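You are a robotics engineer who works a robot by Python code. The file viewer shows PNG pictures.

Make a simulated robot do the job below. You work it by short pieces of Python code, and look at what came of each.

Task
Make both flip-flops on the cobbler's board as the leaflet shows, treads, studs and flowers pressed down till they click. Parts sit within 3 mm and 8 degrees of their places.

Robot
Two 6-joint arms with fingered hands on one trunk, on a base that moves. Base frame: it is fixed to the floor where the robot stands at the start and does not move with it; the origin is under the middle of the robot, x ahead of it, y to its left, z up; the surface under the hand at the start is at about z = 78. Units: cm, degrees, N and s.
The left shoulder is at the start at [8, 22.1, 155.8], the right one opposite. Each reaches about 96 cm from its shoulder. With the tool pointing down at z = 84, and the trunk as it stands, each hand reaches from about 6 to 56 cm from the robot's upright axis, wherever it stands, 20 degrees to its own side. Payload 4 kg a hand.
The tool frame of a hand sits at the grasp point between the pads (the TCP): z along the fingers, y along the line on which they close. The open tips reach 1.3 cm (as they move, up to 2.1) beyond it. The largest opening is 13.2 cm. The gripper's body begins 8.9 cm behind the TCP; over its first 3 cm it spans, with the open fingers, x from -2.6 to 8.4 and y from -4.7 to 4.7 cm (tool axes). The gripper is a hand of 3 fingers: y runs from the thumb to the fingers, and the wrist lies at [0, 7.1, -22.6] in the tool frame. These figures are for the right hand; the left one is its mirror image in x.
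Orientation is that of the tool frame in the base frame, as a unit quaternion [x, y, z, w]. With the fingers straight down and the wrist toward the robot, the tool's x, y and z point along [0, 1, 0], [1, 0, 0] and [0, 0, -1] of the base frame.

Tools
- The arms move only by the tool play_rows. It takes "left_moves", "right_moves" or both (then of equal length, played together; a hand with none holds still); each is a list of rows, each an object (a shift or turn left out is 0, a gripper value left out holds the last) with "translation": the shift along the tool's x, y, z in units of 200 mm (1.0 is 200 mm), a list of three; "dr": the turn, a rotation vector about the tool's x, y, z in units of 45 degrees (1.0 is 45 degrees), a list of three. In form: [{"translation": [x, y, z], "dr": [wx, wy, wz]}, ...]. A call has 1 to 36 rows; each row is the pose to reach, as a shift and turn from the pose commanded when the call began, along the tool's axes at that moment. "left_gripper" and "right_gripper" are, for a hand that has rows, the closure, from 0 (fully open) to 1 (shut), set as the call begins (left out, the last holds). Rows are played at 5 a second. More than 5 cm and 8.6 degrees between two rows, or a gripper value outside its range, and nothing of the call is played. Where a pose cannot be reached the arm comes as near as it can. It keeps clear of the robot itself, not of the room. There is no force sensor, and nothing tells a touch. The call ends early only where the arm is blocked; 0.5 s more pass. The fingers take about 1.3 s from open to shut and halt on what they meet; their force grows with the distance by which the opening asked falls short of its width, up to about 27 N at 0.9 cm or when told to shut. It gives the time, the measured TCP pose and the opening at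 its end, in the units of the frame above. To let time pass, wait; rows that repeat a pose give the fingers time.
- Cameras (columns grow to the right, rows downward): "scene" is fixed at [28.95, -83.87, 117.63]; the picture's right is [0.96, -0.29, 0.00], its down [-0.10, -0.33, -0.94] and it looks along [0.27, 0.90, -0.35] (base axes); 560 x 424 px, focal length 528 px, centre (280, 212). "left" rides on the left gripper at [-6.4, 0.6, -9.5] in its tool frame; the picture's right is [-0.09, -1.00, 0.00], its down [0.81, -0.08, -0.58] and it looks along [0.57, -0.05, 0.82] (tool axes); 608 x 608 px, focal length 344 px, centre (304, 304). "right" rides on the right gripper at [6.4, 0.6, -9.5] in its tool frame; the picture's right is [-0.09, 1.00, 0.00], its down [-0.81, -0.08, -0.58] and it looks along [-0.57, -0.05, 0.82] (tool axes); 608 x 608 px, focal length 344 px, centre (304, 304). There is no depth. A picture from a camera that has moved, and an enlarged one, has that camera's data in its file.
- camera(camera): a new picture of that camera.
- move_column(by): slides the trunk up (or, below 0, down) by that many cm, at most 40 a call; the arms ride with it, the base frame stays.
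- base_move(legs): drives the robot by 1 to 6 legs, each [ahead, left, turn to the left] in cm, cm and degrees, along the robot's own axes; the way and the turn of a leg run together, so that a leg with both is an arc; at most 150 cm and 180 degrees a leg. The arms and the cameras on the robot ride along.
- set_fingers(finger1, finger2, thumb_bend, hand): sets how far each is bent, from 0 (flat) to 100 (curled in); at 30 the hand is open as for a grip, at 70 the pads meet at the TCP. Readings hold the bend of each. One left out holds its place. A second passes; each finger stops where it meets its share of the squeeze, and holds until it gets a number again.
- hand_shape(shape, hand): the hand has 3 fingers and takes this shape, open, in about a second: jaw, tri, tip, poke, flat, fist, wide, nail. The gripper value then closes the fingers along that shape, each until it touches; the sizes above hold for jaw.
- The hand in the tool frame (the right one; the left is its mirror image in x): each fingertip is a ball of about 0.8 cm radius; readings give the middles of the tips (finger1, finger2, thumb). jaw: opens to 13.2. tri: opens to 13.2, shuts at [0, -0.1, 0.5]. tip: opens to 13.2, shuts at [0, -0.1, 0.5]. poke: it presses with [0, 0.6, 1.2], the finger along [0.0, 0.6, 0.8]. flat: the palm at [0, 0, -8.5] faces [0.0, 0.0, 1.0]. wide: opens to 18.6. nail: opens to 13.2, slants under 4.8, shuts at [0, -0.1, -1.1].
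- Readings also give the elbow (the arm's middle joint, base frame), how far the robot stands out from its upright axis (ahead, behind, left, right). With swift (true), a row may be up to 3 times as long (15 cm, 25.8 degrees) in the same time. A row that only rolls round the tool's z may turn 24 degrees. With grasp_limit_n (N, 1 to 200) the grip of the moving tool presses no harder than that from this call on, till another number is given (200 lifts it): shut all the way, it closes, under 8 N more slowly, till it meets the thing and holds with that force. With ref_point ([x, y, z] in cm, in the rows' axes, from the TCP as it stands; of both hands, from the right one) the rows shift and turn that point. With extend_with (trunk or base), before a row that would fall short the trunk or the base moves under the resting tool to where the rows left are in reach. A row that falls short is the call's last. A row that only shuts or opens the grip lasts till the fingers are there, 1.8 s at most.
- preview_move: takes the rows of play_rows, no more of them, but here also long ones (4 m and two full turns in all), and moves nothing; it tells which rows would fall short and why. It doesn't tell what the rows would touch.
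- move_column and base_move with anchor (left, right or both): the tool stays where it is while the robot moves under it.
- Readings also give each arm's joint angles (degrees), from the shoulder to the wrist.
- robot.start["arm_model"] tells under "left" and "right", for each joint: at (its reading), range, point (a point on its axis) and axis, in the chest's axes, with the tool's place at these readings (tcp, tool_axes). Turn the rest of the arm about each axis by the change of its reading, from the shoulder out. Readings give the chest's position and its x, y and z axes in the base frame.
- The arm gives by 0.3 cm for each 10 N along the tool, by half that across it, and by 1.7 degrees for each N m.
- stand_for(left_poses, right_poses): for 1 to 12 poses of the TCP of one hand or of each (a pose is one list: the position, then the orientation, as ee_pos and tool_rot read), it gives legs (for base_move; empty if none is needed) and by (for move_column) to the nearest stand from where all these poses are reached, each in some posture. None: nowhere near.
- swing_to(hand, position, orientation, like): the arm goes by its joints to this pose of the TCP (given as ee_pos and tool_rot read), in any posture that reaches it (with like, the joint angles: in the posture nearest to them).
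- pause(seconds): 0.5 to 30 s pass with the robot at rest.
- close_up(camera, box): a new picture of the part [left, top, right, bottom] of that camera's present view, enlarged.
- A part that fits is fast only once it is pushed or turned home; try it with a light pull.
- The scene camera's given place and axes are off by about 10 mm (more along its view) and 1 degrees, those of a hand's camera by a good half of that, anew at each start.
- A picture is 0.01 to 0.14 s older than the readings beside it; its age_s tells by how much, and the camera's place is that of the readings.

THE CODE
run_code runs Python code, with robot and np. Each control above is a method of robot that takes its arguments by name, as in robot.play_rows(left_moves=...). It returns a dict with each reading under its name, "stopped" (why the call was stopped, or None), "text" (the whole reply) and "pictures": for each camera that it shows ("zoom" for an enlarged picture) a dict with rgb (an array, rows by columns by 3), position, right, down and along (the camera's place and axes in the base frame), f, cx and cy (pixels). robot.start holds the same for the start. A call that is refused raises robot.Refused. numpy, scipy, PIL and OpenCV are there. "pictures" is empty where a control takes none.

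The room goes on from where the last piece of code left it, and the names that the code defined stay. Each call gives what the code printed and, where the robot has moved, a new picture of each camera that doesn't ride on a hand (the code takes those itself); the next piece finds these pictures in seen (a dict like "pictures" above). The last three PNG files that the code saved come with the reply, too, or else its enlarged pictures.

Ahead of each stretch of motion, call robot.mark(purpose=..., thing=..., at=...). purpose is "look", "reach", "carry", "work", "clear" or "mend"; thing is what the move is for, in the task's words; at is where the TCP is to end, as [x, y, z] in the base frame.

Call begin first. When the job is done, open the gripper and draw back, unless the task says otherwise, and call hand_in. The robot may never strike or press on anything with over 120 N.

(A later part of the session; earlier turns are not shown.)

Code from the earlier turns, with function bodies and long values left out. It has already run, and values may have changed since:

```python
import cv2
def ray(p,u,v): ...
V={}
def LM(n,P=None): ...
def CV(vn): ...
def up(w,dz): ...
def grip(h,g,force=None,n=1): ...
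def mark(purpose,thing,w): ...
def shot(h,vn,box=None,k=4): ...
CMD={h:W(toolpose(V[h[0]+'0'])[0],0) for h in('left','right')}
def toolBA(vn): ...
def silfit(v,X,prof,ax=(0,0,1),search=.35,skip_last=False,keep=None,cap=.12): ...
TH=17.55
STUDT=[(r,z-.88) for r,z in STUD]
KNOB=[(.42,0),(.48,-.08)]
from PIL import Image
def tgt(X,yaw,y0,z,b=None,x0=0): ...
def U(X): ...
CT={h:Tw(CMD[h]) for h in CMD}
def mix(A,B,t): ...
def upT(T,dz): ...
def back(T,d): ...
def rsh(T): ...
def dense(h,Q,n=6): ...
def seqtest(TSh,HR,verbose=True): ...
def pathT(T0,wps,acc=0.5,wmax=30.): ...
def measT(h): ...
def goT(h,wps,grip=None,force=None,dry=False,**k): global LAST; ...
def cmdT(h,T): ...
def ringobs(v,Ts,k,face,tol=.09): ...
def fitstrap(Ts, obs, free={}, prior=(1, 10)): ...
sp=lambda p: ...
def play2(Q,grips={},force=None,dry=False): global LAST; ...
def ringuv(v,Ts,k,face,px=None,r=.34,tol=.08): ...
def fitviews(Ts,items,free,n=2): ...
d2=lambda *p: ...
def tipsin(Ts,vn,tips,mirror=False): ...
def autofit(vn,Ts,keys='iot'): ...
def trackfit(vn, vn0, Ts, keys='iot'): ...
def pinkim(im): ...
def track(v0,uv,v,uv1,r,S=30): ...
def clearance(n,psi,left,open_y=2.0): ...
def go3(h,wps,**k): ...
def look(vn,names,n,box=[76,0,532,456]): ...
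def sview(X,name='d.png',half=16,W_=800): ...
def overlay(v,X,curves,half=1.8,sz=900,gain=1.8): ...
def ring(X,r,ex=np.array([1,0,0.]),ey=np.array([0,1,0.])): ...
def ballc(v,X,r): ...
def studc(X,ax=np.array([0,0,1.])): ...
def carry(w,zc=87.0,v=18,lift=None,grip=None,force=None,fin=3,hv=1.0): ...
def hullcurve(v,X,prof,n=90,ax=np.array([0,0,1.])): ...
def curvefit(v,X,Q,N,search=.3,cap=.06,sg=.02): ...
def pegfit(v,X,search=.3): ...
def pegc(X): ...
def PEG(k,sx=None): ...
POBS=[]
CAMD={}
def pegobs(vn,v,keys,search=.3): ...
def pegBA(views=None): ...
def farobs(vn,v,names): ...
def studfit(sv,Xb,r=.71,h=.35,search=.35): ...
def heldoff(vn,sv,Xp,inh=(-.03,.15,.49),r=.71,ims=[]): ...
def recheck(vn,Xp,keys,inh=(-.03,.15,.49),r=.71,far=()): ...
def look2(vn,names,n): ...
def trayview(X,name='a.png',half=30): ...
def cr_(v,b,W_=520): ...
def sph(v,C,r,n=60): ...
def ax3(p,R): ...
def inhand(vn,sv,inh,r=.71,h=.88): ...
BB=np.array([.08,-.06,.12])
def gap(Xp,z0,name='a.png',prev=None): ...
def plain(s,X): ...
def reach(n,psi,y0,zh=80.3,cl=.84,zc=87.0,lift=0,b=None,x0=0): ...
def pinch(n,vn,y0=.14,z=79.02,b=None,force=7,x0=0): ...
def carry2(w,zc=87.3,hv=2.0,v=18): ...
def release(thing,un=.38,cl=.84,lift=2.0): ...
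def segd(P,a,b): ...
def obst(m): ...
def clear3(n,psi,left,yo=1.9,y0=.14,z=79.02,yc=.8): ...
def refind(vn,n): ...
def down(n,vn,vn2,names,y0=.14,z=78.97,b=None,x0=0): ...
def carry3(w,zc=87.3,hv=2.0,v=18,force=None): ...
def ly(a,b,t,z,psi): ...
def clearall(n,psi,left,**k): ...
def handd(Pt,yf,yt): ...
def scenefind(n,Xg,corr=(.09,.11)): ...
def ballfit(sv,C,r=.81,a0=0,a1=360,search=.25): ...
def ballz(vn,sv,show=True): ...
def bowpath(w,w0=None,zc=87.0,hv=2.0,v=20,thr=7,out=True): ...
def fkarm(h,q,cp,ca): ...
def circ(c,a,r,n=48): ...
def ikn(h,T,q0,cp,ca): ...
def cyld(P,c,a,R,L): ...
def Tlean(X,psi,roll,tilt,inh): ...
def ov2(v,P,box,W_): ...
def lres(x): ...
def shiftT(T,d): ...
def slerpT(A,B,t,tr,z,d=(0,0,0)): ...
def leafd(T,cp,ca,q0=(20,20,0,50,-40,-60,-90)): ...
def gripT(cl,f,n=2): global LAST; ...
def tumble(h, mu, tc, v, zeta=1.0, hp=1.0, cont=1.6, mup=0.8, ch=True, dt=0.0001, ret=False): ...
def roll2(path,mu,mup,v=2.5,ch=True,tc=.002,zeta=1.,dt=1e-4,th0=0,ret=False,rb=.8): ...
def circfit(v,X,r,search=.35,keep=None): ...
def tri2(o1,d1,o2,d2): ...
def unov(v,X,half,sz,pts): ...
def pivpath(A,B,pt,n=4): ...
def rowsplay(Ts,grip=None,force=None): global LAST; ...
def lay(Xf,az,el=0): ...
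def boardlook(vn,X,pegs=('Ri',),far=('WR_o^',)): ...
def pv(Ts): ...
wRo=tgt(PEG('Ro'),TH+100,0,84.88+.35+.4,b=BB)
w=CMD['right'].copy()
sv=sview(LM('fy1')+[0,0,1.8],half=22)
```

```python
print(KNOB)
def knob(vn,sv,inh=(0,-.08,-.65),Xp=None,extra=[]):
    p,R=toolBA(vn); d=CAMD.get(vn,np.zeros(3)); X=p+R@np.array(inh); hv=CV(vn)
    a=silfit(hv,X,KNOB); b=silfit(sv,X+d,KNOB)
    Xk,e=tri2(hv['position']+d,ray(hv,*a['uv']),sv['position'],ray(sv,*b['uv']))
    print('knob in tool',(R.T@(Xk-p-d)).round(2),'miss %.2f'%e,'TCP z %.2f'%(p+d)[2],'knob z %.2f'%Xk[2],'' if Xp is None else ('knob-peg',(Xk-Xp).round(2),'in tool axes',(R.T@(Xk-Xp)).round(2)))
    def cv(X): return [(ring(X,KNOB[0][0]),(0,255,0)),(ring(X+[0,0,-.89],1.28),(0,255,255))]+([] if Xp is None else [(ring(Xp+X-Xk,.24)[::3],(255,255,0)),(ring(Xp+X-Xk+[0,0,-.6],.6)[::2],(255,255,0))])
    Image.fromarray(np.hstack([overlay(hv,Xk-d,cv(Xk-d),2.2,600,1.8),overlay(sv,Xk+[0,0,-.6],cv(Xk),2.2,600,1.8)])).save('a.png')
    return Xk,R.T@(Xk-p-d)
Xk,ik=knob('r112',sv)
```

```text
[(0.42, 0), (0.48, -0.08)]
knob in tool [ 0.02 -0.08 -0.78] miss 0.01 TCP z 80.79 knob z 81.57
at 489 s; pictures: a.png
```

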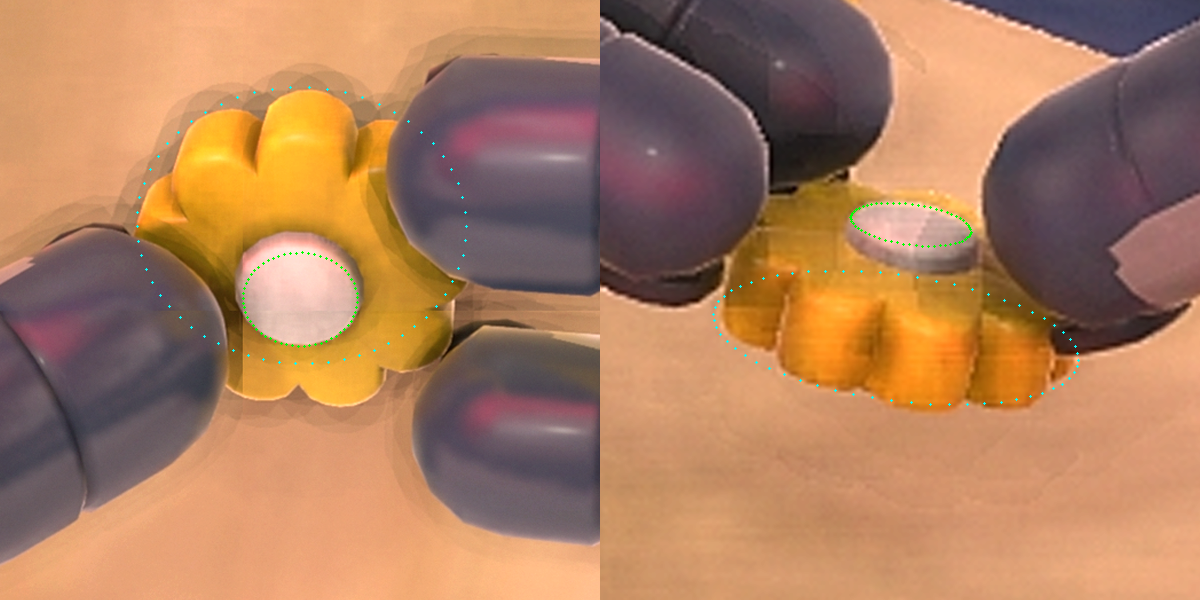

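```python
wRo=tgt(PEG('Ro'),TH+100,ik[1],84.88+.4+.3,b=BB,x0=ik[0])
mark('carry','yellow flower',wRo)
wps=bowpath(wRo,thr=2)
go3('right',wps,wmax=40)
shot('right','r113'); hv=CV('r113')
sv=sview(PEG('Ro')+[0,0,.5],half=26)
Image.fromarray(hv['rgb']).resize((1000,1000)).save('b.png')
```

```text
bow 2 (2, 'el')
16 rows every row is in reach (2, 'el')
right t 493.3 stop None meas-cmd [ 0.09 -0.14  0.01] [0.   0.   0.11] open 1.26 [[1.21, 1.45, -1.09], [-1.27, 1.48, -1.1], [0.03, -1.47, -1.2]] [2.6, -28.7, 0.0, 109.8, -39.0, -90.9, -74.9]
r113 cam-derived pose - cmd [ 0.2  -0.04  0.12  0.04  0.01  0.09]
at 493 s; pictures: scene, d.png, b.png
```

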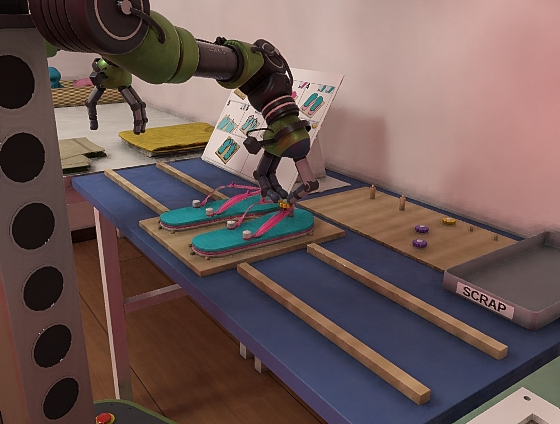

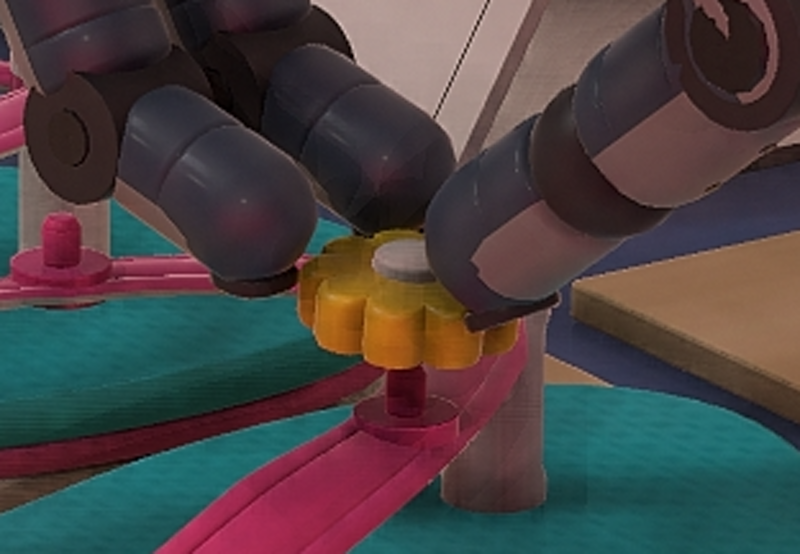

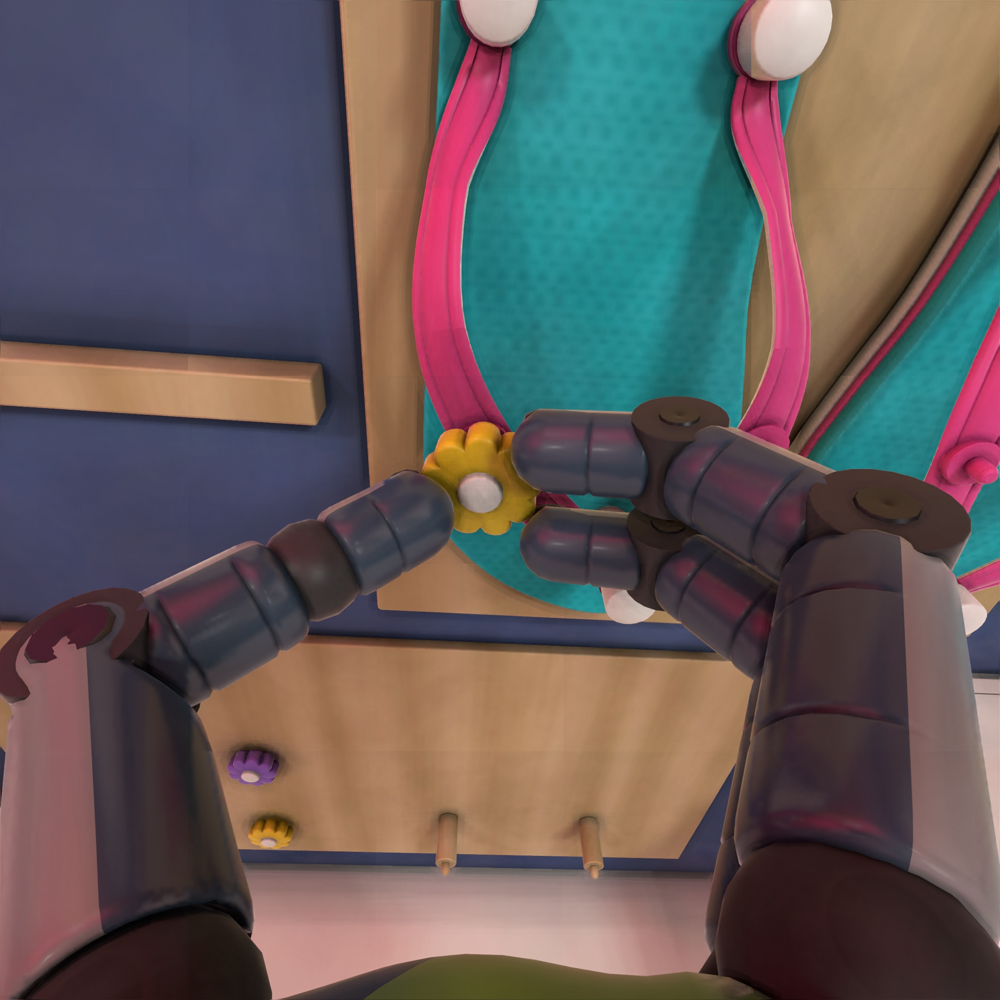

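```python
def camfix(vn,pegs,far=(),studs=()):
    hv=CV(vn); ims=pegobs(vn,hv,pegs); farobs(vn,hv,far)
    for n in studs:
        X=LM(n)+[0,0,.2]; a=silfit(hv,X,STUDT); POBS.append((vn,hv,X.copy(),a['uv'],.03)); print(n,(a['X']-X).round(2),end='; '); ims.append(overlay(hv,a['X'],[(ring(a['X'],STUDT[0][0]),(0,255,0))],1.2,200,1.2))
    pegBA(); p,R=toolBA(vn); p=p+CAMD[vn]; print('bias',(p-CT['right'][:3,3]).round(2),'CAMD',CAMD[vn].round(2))
    if ims: Image.fromarray(np.hstack(ims)).save('c.png')
print(STUDT)
camfix('r113',('Li',),('fp2','fy2'),('WR_i^',))
Xk,ik2=knob('r113',sv,ik,PEG('Ro'))
```

```text
[(0.25, 0.050000000000000044), (0.58, -0.010000000000000009), (0.71, -0.08999999999999997), (0.71, -0.88)]
out Li
fp2 [ 0.11 -0.01  0.07]; fy2 [0.13 0.01 0.09]; WR_i^ [0.08 0.04 0.06]; SX [ 0.   -0.1  -0.02  0.32  0.05 -0.03 -0.02 -0.56] bad []
bias [ 0.12 -0.07  0.04] CAMD [-0.08 -0.03 -0.08]
knob in tool [ 0.34 -0.01 -1.18] miss 0.06 TCP z 85.50 knob z 86.67 ('knob-peg', array([-0.27, -0.1 ,  1.79]), 'in tool axes', array([ 0.29,  0.04, -1.79]))
at 493 s; pictures: c.png, a.png
```

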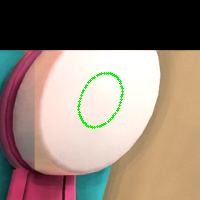

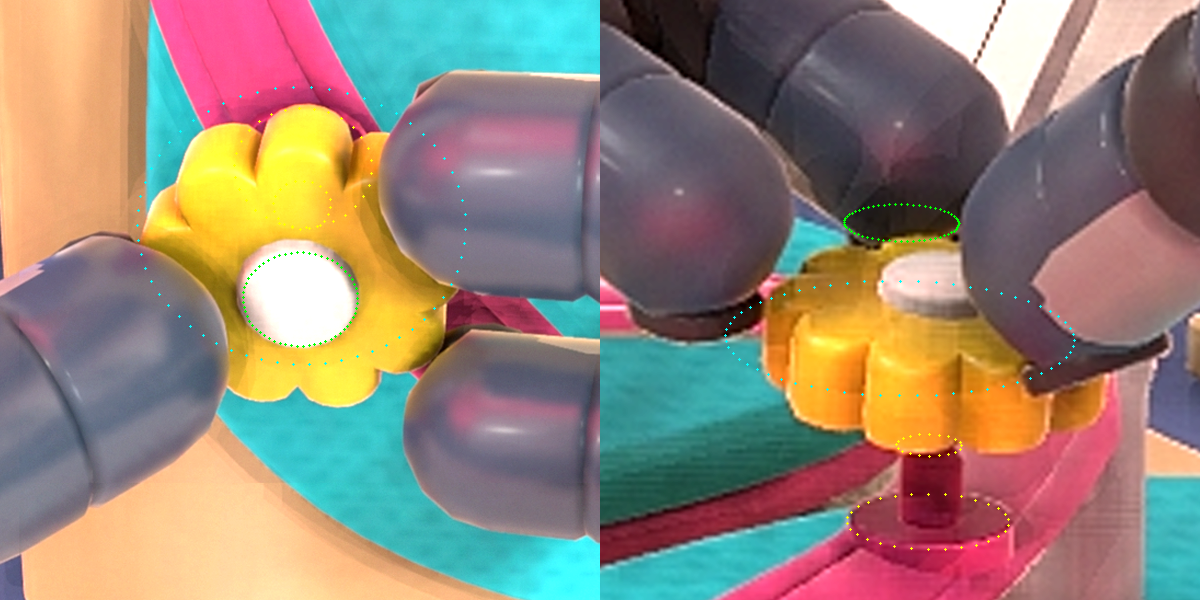

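```python
def flow(vn,sv,inh,Xp,search=.2,pegk=None):
    p,R=toolBA(vn); d=CAMD.get(vn,np.zeros(3)); X=p+R@np.array(inh); hv=CV(vn)
    a=silfit(hv,X,KNOB); uv,q,Xs=studfit(sv,X+d-[0,0,.86],1.25,.4,search)
    Xk,e=tri2(hv['position']+d,ray(hv,*a['uv']),sv['position']+[0,0,.86],ray(sv,*uv))
    print('knob in tool',(R.T@(Xk-p-d)).round(2),'miss %.2f q %.2f'%(e,q),'TCP z %.2f'%(p+d)[2],'knob z %.2f'%Xk[2],'knob-peg',(Xk-Xp).round(2),'tool axes',(R.T@(Xk-Xp)).round(2),'| hand only',(X+d-Xp).round(2))
    def cv(X): return [(ring(X,KNOB[0][0]),(0,255,0)),(ring(X+[0,0,-.86],1.25),(0,255,255)),(ring(Xp+X-Xk,.24)[::3],(255,255,0)),(ring(Xp+X-Xk+[0,0,-.6],.6)[::2],(255,255,0))]
    Image.fromarray(np.hstack([overlay(hv,Xk-d,cv(Xk-d),2.0,600,1.6),overlay(sv,Xk+[0,0,-.9],cv(Xk),1.9,600,1.8)])).save('a.png')
    return Xk,R.T@(Xk-p-d)
Xk,ik2=flow('r113',sv,ik,PEG('Ro'))
Image.fromarray(overlay(sv,PEG('Ro')+[0,0,.2],[(ring(PEG('Ro')+[0,0,-.6],.6)[::2],(255,255,0)),(ring(PEG('Ro')+[0,0,-.6],.24)[::4],(255,255,0)),(ring(Xk+[0,0,-.86],1.25),(0,255,255))],1.6,1000,1.8)).save('c.png')
```

```text
knob in tool [-0.09 -0.09 -0.64] miss 0.04 q 0.99 TCP z 85.50 knob z 86.14 knob-peg [0.14 0.04 1.25] tool axes [-0.15 -0.04 -1.25] | hand only [ 0.04 -0.01  1.39]
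at 493 s; pictures: a.png, c.png
```

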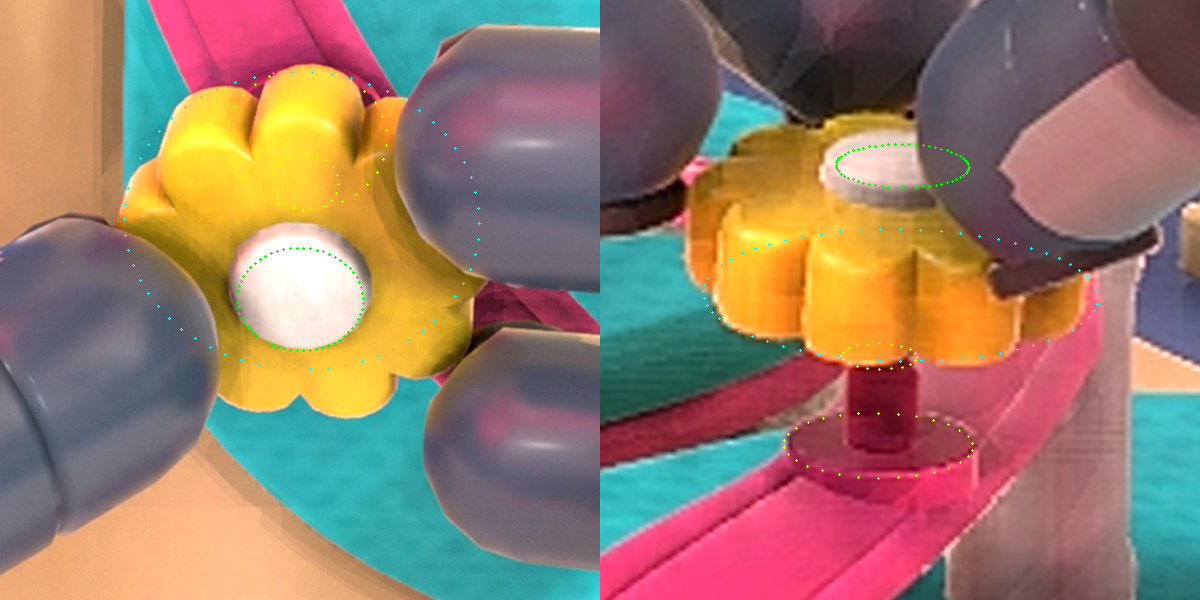

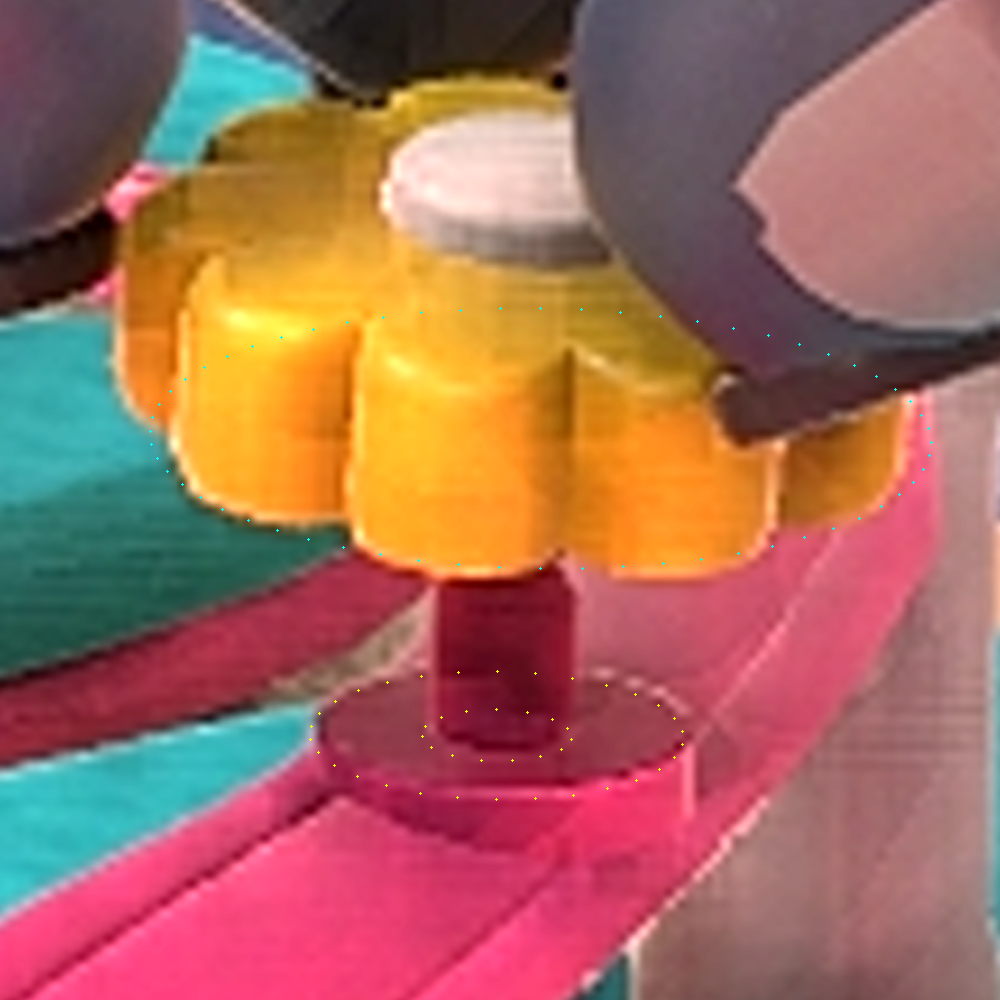

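```python
w=CMD['right'].copy(); w[:3]+=[-.03,-.01,-.62]
mark('carry','yellow flower',w)
go3('right',[(w,1.2)])
def flook(k,prev=[None]):
    s=sview(PEG(k)+[0,0,.2],half=20); X=PEG(k)
    im=overlay(s,X+[0,0,0],[(ring(X+[0,0,-.6],.6)[::2],(255,255,0)),(ring(X+[0,0,-.43],1.25)[::2],(0,255,255)),(ring(X+[0,0,.46],.42)[::3],(0,255,0))],1.8,700,1.8)
    Image.fromarray(im if prev[0] is None else np.hstack([prev[0],im])).save('a.png'); prev[0]=im; return s
sv=flook('Ro')
```

```text
6 rows every row is in reach (4, 'el')
right t 494.9 stop None meas-cmd [ 0.11 -0.11 -0.02] [-0.11 -0.03  0.11] open 1.26 [[1.21, 1.45, -1.09], [-1.27, 1.48, -1.1], [0.03, -1.47, -1.2]] [2.5, -28.5, 0.0, 108.6, -38.9, -90.3, -74.2]
at 495 s; pictures: scene, d.png, a.png
```

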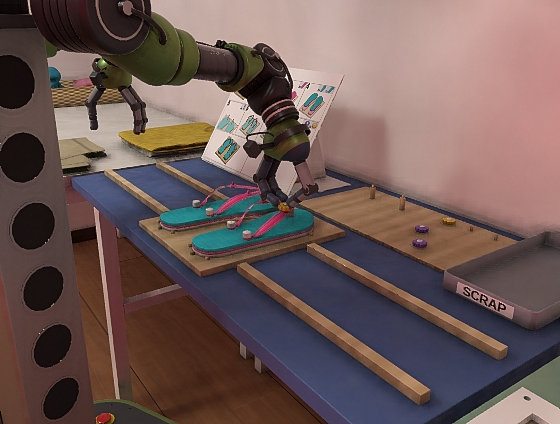

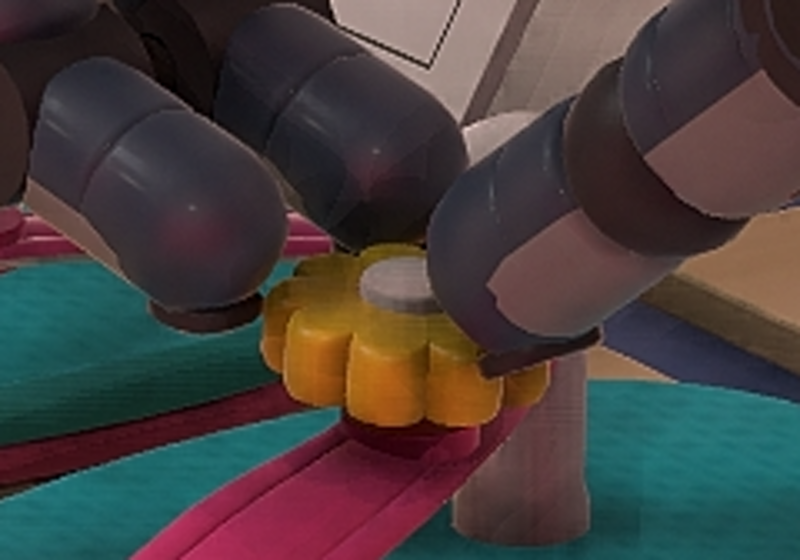

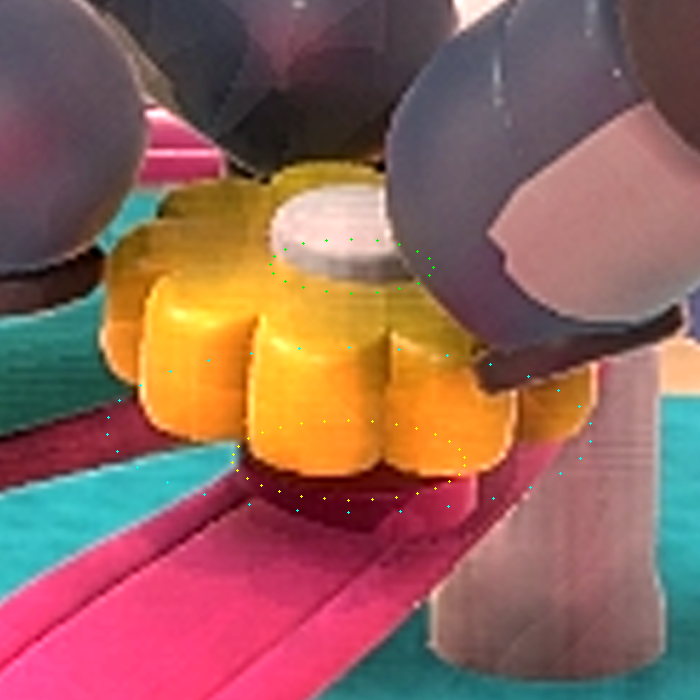

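```python
def rect(s,X,half=1.8,sz=700): return overlay(s,X,[],half,sz,1.5)
def track(a,b,box,sr=70):
    x0,y0,x1,y1=box; t=a[y0:y1,x0:x1].astype(np.float32); X0,Y0=max(x0-sr,0),max(y0-sr,0)
    S=b[Y0:min(y1+sr,b.shape[0]),X0:min(x1+sr,b.shape[1])].astype(np.float32)
    m=cv2.matchTemplate(S,t,cv2.TM_CCOEFF_NORMED); iy,ix=np.unravel_index(m.argmax(),m.shape)
    return np.array([ix+X0-x0,iy+Y0-y0])/(700/3.6)/[1,.933],m.max()
F0=rect(sv,PEG('Ro')); HIST=[]
def fstep(k,dz,boxes,v=1.0):
    global sv
    if dz:
        w=up(CMD['right'].copy(),dz); go3('right',[(w,v)])
    sv=flook(k); b=rect(sv,PEG(k)); out=[]
    for n,bx in boxes.items():
        d,q=track(F0,b,bx); out.append('%s %s q%.2f'%(n,d.round(3),q))
    print('cmd z %.2f meas-cmd %.2f'%(CMD['right'][2],measT('right')[2,3]-CMD['right'][2]),' | '.join(out)); HIST.append((CMD['right'][2],sv))
BX={'flower':(130,270,400,430),'strap':(20,530,420,640),'ball':(500,100,690,330)}
mark('work','yellow flower',up(CMD['right'].copy(),-.5))
fstep('Ro',-.36,BX)
```

```text
5 rows every row is in reach (4, 'el')
right t 496.3 stop None meas-cmd [ 0.21 -0.06  0.14] [-0.08 -0.14  0.11] open 1.3 [[1.21, 1.46, -1.02], [-1.24, 1.53, -1.05], [0.02, -1.36, -1.3]] [2.4, -28.4, 0.0, 108.2, -39.0, -90.0, -73.9]
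cmd z 84.48 meas-cmd 0.14 flower [0.    0.165] q0.93 | strap [-0.031  0.006] q0.98 | ball [-0.005  0.171] q0.98
at 496 s; pictures: scene, d.png, a.png
```

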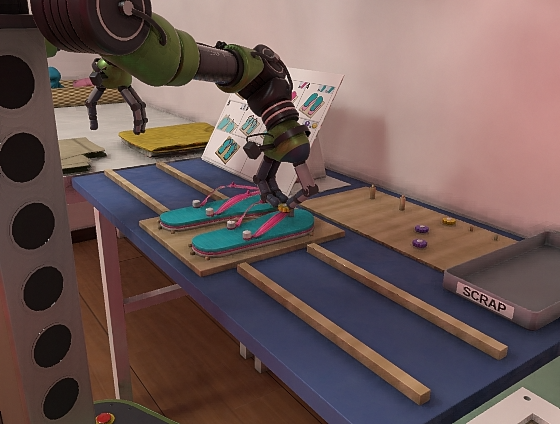

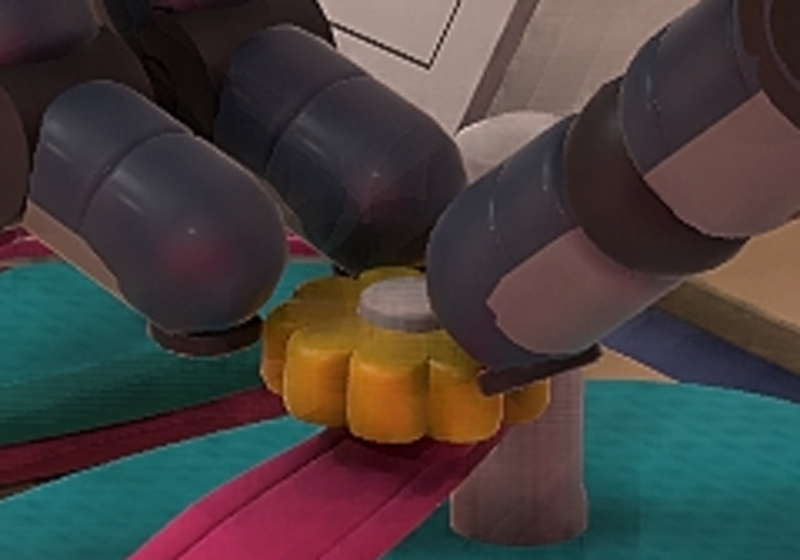

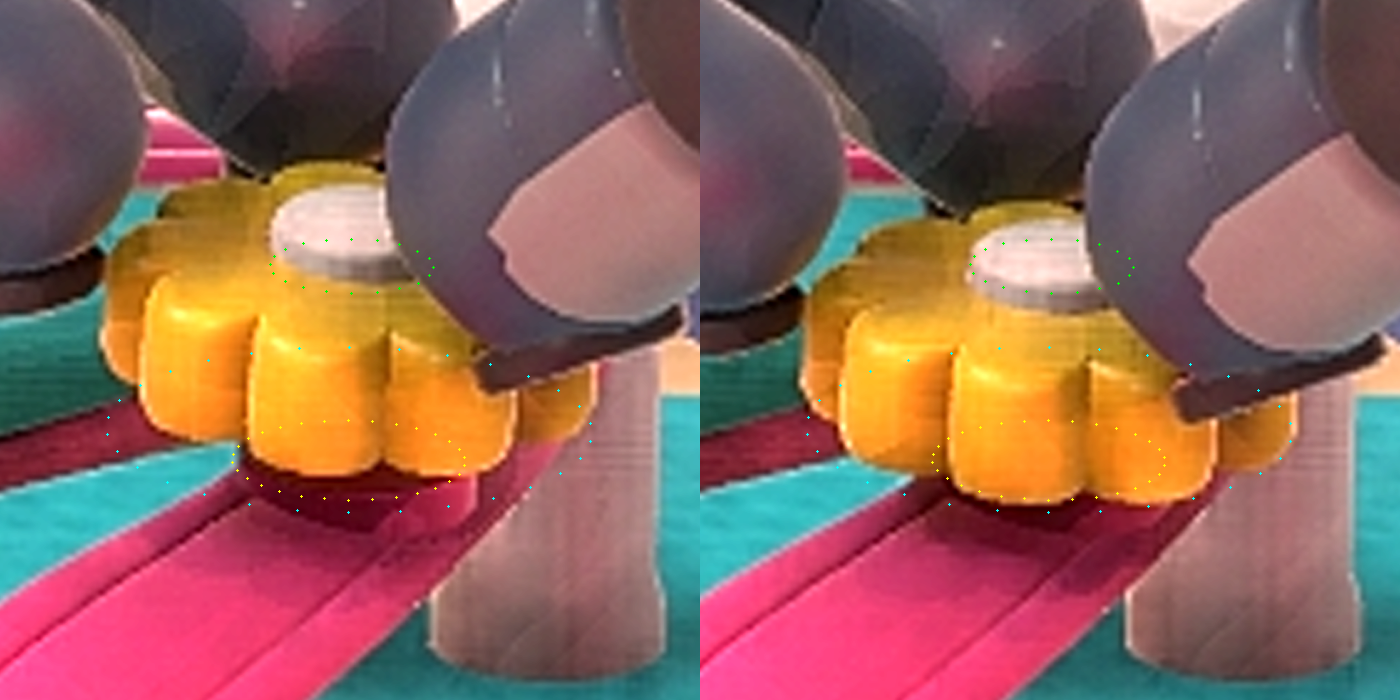

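```python
fstep('Ro',-.2,BX)
```

```text
4 rows every row is in reach (4, 'el')
right t 497.1 stop None meas-cmd [ 0.25 -0.1   0.3 ] [-0.08 -0.14  0.11] open 1.31 [[1.18, 1.5, -1.08], [-1.24, 1.53, -1.05], [0.02, -1.36, -1.3]] [2.6, -28.3, 0.0, 108.1, -39.1, -89.7, -74.0]
cmd z 84.28 meas-cmd 0.30 flower [0.015 0.171] q0.91 | strap [-0.026  0.028] q0.98 | ball [0.015 0.187] q0.97
at 497 s; pictures: scene, d.png, a.png
```

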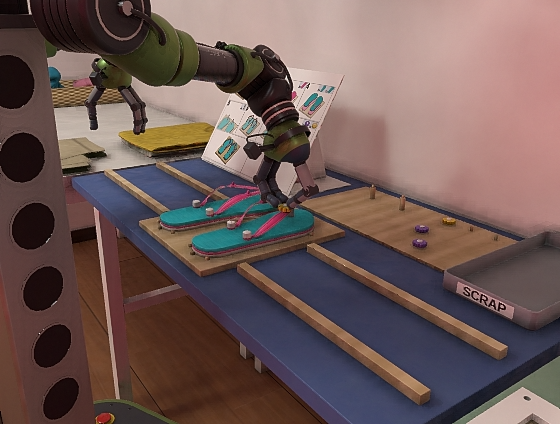

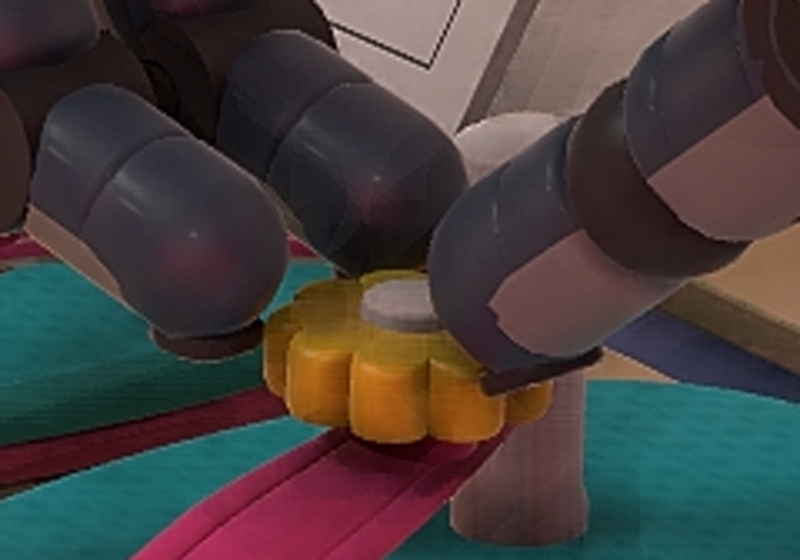

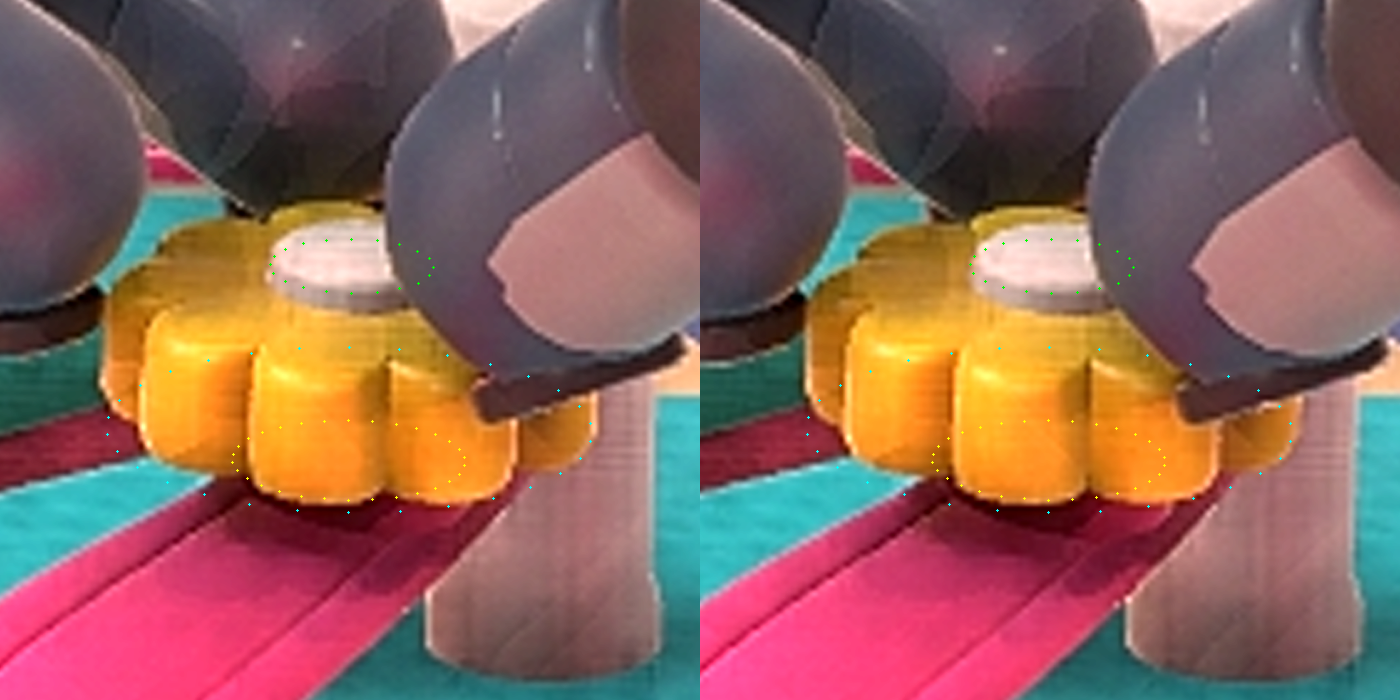

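```python
_,g0=gap(LM('WR_i^'),-.6)
fstep('Ro',-.2,BX)
_,g1=gap(LM('WR_i^'),-.6); Image.fromarray(np.hstack([g0,g1])).save('c.png')
```

```text
4 rows every row is in reach (4, 'el')
right t 498.1 stop None meas-cmd [ 0.08 -0.08  0.43] [-0.14 -0.39 -0.01] open 1.41 [[1.18, 1.5, -1.08], [-1.2, 1.54, -1.12], [0.02, -1.36, -1.3]] [2.3, -28.3, 0.0, 107.9, -39.2, -89.8, -73.6]
cmd z 84.08 meas-cmd 0.43 flower [0.005 0.176] q0.91 | strap [-0.031  0.028] q0.98 | ball [0.    0.204] q0.97
at 498 s; pictures: scene, a.png, d.png, c.png
```

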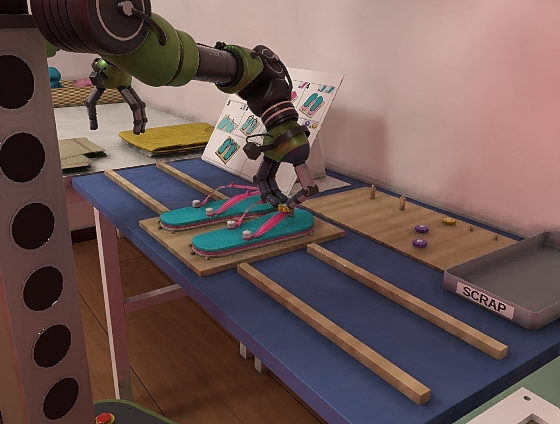

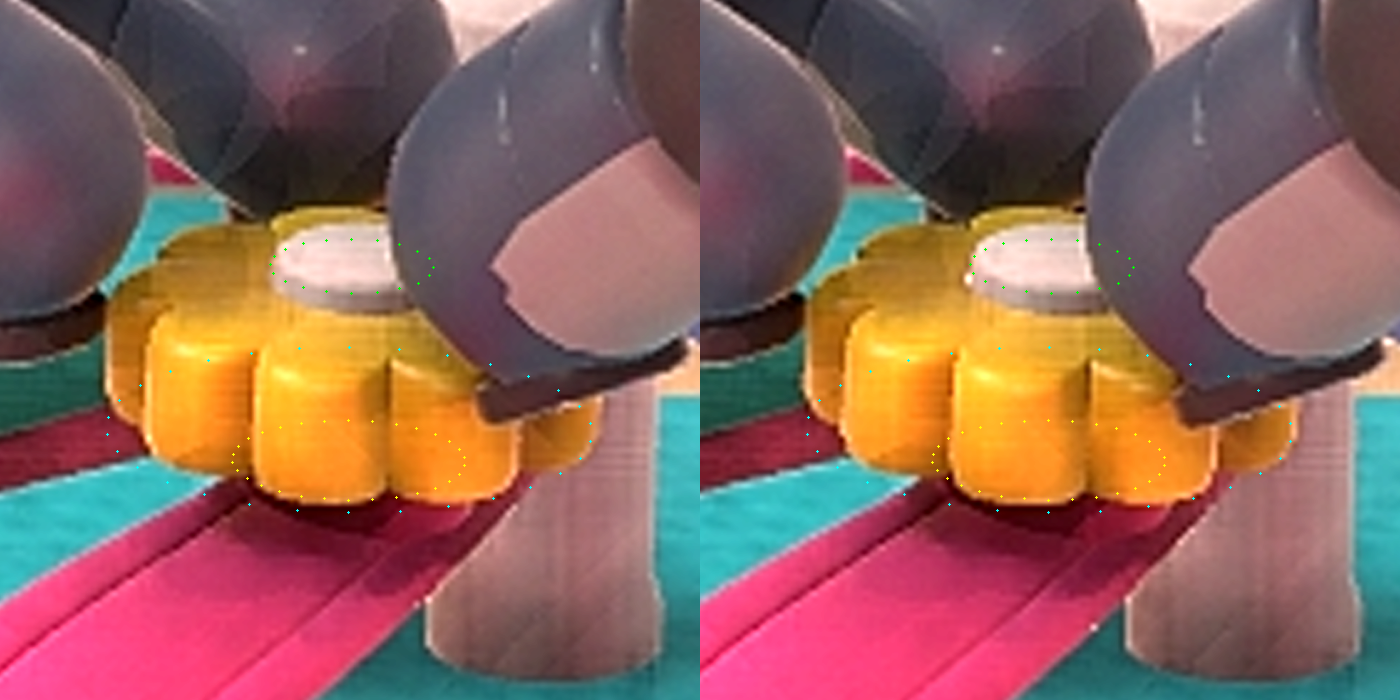

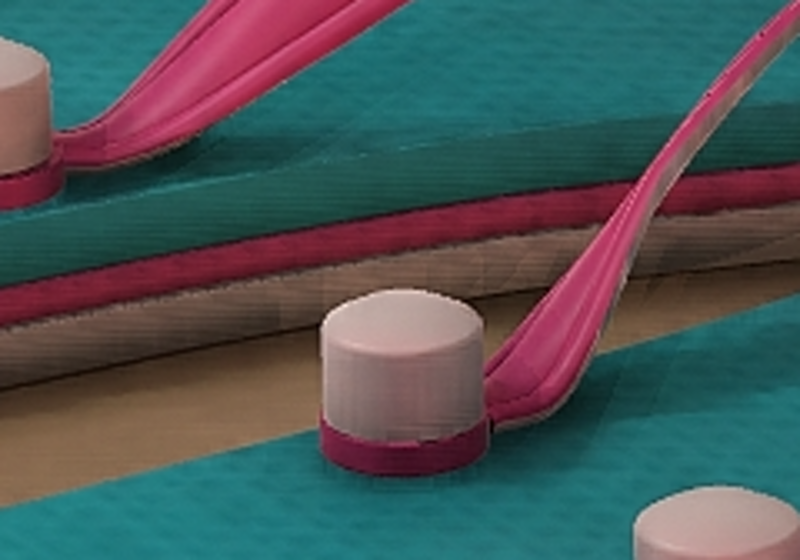

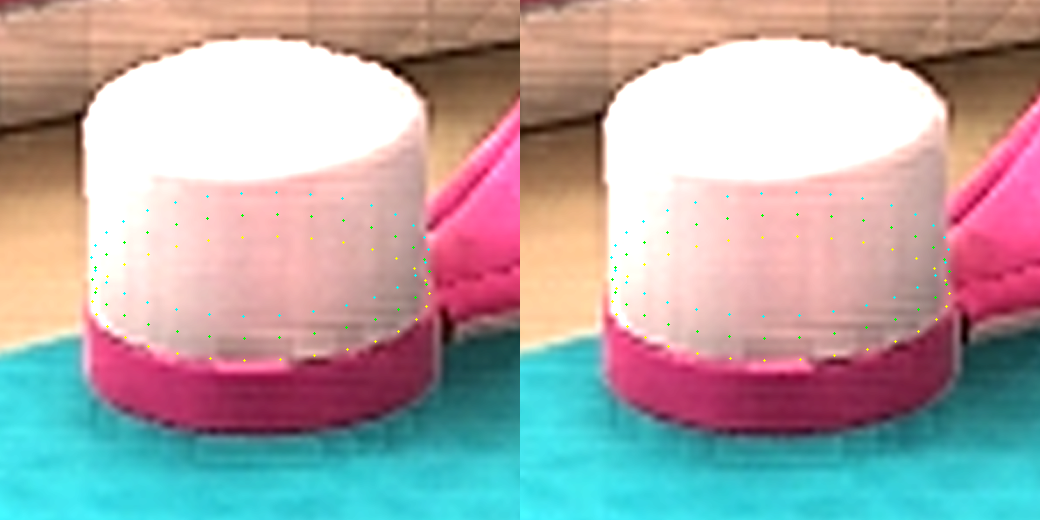

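```python
for n in ('WR_t^','WR_i^','WR_o^'): print(n,U(LM(n)).round(2))
shot('right','r114'); hv=CV('r114'); p,R=toolBA('r114'); 
for n in ('WR_t^',): print('toe stud top in tool',(R.T@(LM(n)+[0,0,.2]-p)).round(2))
print('Ri peg in tool',(R.T@(PEG('Ri')-p)).round(2), 'Ro',(R.T@(PEG('Ro')-p)).round(2))
Image.fromarray(np.clip(cv2.resize(hv['rgb'][hv['rgb'].shape[0]//3:hv['rgb'].shape[0]*2//3,hv['rgb'].shape[1]//3:hv['rgb'].shape[1]*3//4],None,fx=1,fy=1)*1.3,0,255).astype(np.uint8)).save('b.png')
s=sview(PEG('Ro')+[0,0,.5],'c.png',half=45,W_=1100)
```

```text
WR_t^ [ 56.79 -12.49  84.58]
WR_i^ [ 44.17 -11.7   81.98]
WR_o^ [ 44.09 -17.22  81.98]
r114 cam-derived pose - cmd [ 0.15  0.02  0.56  0.07 -0.27  0.25]
toe stud top in tool [-5.21  3.45 -0.13]
Ri peg in tool [-0.66  6.38 -0.27] Ro [ 0.08 -0.13 -0.24]
at 498 s; pictures: b.png, c.png
```

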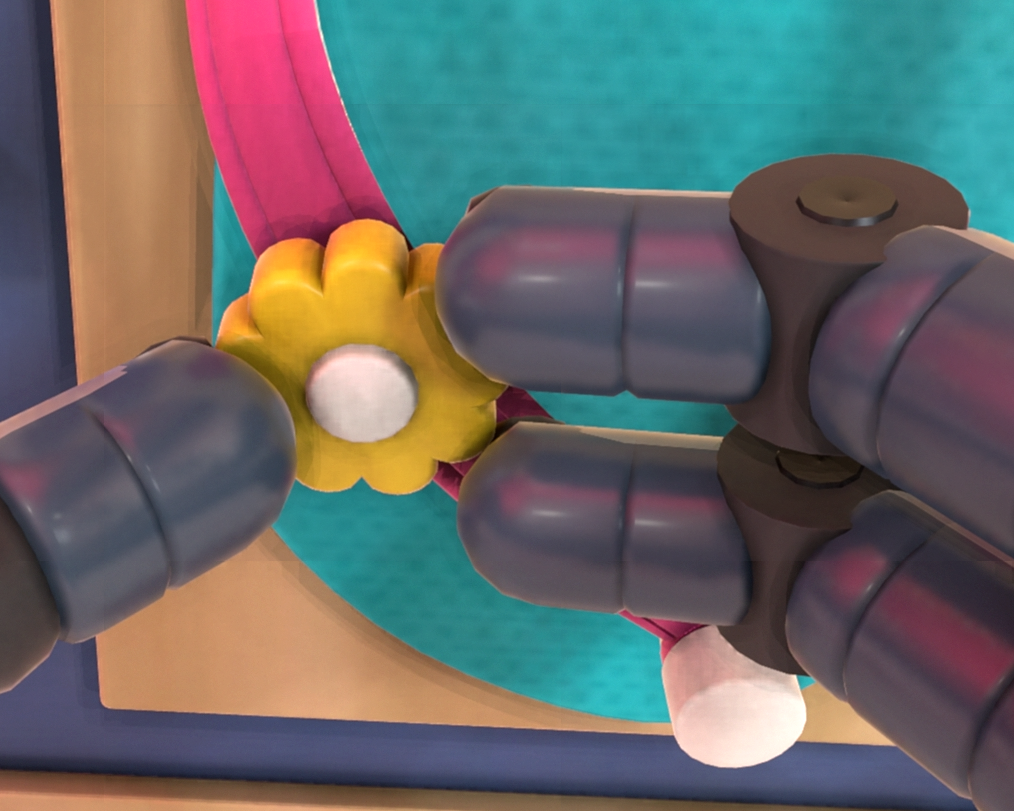

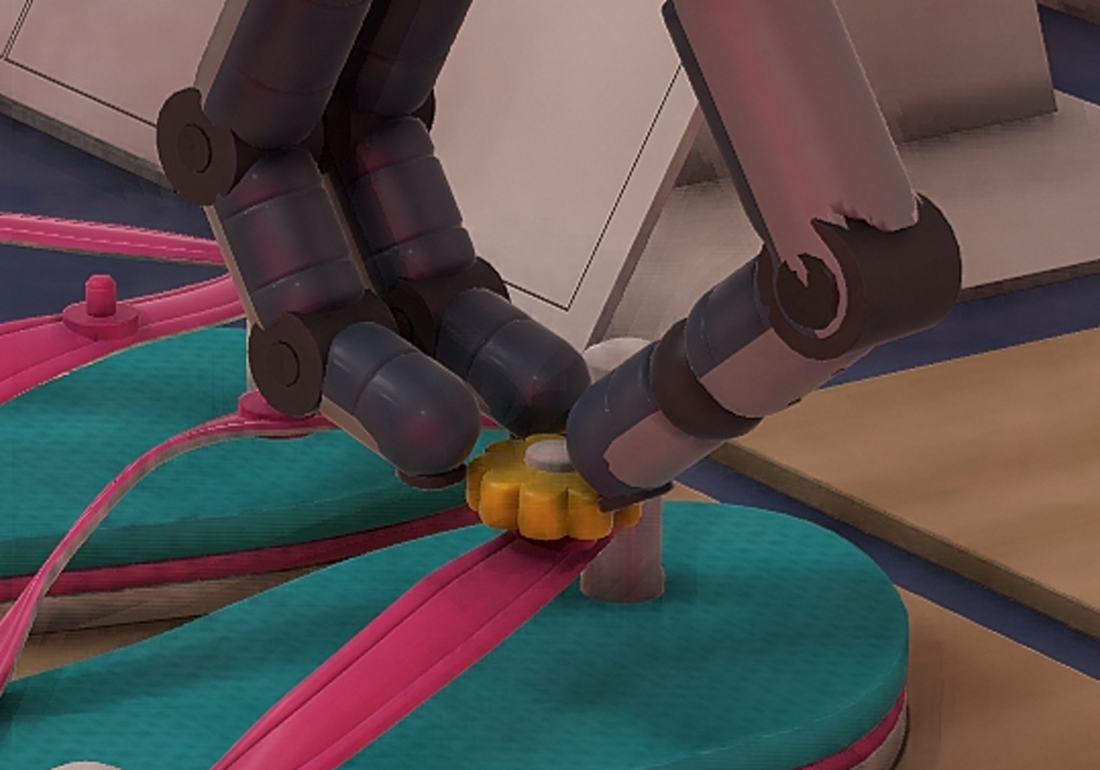

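```python
for k,v in V.items():
    if k[0]=='r' and 'tips' in v and v['tips'] is not None and np.asarray(v['tips'])[2][2]<-.9 and np.asarray(v['tips'])[2][1]>-.9 : print(k,v['cmd'].round(2),np.round(v['tips'],2).tolist())
```

```text
r55 [ 79.35 -15.46  80.5  137.55   0.     0.  ] [[1.25, 0.44, -1.13], [-1.19, 0.67, -0.98], [0.02, -0.82, -1.28]]
r56 [ 79.35 -15.46  79.   137.55   0.     0.  ] [[1.25, 0.44, -1.13], [-1.19, 0.67, -0.98], [0.02, -0.82, -1.28]]
r58 [ 78.62 -14.7   79.   137.55   0.     0.  ] [[1.24, 0.68, -1.0], [-1.24, 0.57, -0.88], [-0.04, -0.73, -1.24]]
r59 [ 78.62 -14.7   81.   137.55   0.     0.  ] [[1.23, 0.46, -1.0], [-1.24, 0.57, -0.88], [-0.04, -0.73, -1.24]]
r60 [ 57.78   5.08  85.3  132.55   0.     0.  ] [[1.19, 0.45, -1.12], [-1.26, 0.44, -0.99], [-0.04, -0.73, -1.24]]
r61 [ 57.89   5.12  85.13 132.55   0.     0.  ] [[1.19, 0.45, -1.12], [-1.26, 0.44, -0.99], [-0.04, -0.73, -1.24]]
r62 [ 57.91   5.14  84.33 132.55   0.     0.  ] [[1.19, 0.45, -1.12], [-1.26, 0.44, -0.99], [-0.04, -0.73, -1.24]]
r63 [ 57.91   5.14  83.33 132.55   0.     0.  ] [[1.21, 0.28, -1.25], [-1.2, 0.47, -1.07], [0.01, -0.7, -1.31]]
r64 [ 57.91   5.14  85.13 132.55   0.     0.  ] [[1.27, 0.3, -1.08], [-1.16, 0.31, -1.22], [0.03, -0.47, -1.29]]
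r66 [ 88.98 -10.83  79.   132.55   0.     0.  ] [[1.25, 0.77, -1.12], [-1.27, 0.45, -1.11], [0.03, -0.83, -1.16]]
r67 [ 88.98 -10.83  80.3  132.55   0.     0.  ] [[1.17, 0.59, -1.18], [-1.27, 0.45, -1.11], [-0.01, -0.54, -1.24]]
r69 [ 88.85 -10.66  78.87 132.55   0.     0.  ] [[1.18, 0.8, -0.98], [-1.16, 0.85, -0.98], [-0.03, -0.79, -1.19]]
r70 [ 88.85 -10.66  80.17 132.55   0.     0.  ] [[1.2, 0.76, -0.97], [-1.16, 0.85, -0.98], [-0.03, -0.79, -1.19]]
r71 [ 55.03  14.34  85.15 132.55   0.     0.  ] [[1.2, 0.76, -0.97], [-1.16, 0.85, -0.98], [-0.03, -0.79, -1.19]]
r72 [ 57.53   5.61  85.08 132.55   0.     0.  ] [[1.17, 0.47, -1.2], [-1.18, 0.24, -1.15], [-0.03, -0.5, -1.29]]
r74 [ 84.37  -1.67  78.9  125.55   0.     0.  ] [[1.2, 0.79, -1.03], [-1.19, 0.77, -0.97], [0.02, -0.74, -1.18]]
r75 [ 41.53  15.06  82.59 145.55   0.     0.  ] [[1.3, 0.45, -1.04], [-1.22, 0.72, -1.08], [-0.01, -0.7, -1.3]]
r77 [ 88.11  -5.79  78.88 139.55   0.     0.  ] [[1.21, 0.53, -1.2], [-1.15, 0.38, -1.24], [0.03, -0.45, -1.43]]
r79 [ 88.11  -5.79  80.4  139.55   0.     0.  ] [[1.26, 0.43, -1.26], [-1.21, 0.38, -1.12], [0.05, -0.35, -1.31]]
r82 [ 86.64  -4.49  78.78 152.55   0.     0.  ] [[1.22, 0.7, -1.03], [-1.19, 0.58, -1.14], [0.05, -0.69, -1.24]]
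r83 [ 86.64  -4.49  80.38 152.55   0.     0.  ] [[1.22, 0.7, -1.03], [-1.19, 0.58, -1.14], [0.05, -0.69, -1.24]]
r84 [ 43.29   9.74  82.59 143.55   0.     0.  ] [[1.17, 0.47, -1.17], [-1.19, 0.58, -1.14], [-0.01, -0.55, -1.33]]
r88 [ 82.67  -6.94  78.91 117.55   0.     0.  ] [[1.2, 0.72, -1.17], [-1.17, 0.85, -1.04], [-0.01, -0.78, -1.21]]
r89 [ 82.67  -6.94  80.51 117.55   0.     0.  ] [[1.23, 0.49, -1.06], [-1.19, 0.5, -1.06], [0.03, -0.38, -1.31]]
r91 [ 82.61  -6.73  78.81 117.55   0.     0.  ] [[1.23, 0.63, -0.97], [-1.32, 0.72, -0.98], [-0.05, -0.72, -1.31]]
r92 [ 82.61  -6.73  80.41 117.55   0.     0.  ] [[1.23, 0.63, -0.97], [-1.28, 0.63, -1.0], [0.03, -0.72, -1.2]]
r93 [ 45.74   2.09  82.6  137.55   0.     0.  ] [[1.23, 0.63, -0.97], [-1.28, 0.63, -1.0], [-0.02, -0.69, -1.23]]
r97 [ 83.39  18.85  78.73 153.81  -4.99   3.01] [[1.22, 0.86, -1.0], [-1.17, 0.8, -0.99], [0.02, -0.72, -1.22]]
r98 [ 83.42  18.89  83.33 153.81  -4.99   3.01] [[1.2, 0.81, -0.97], [-1.17, 0.8, -0.99], [0.02, -0.72, -1.22]]
r99 [ 47.25  -3.22  82.55 135.65  -3.     2.  ] [[1.22, 0.47, -1.12], [-1.23, 0.48, -1.15], [-0.01, -0.44, -1.29]]
r106 [ 43.32  -2.63  81.03 139.55   0.     3.  ] [[1.19, 1.1, -1.15], [-1.21, 0.54, -1.18], [0.0, -0.8, -1.25]]
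r107 [ 43.32  -2.63  81.53 139.55   0.     3.  ] [[1.23, 1.05, -1.1], [-1.21, 0.54, -1.18], [0.01, -0.8, -1.24]]
r108 [ 47.27  -3.26  82.58 139.55   0.     3.  ] [[1.23, 1.05, -1.1], [-1.21, 0.54, -1.18], [0.01, -0.8, -1.24]]
at 498 s; pictures: none, as the robot has not moved
```

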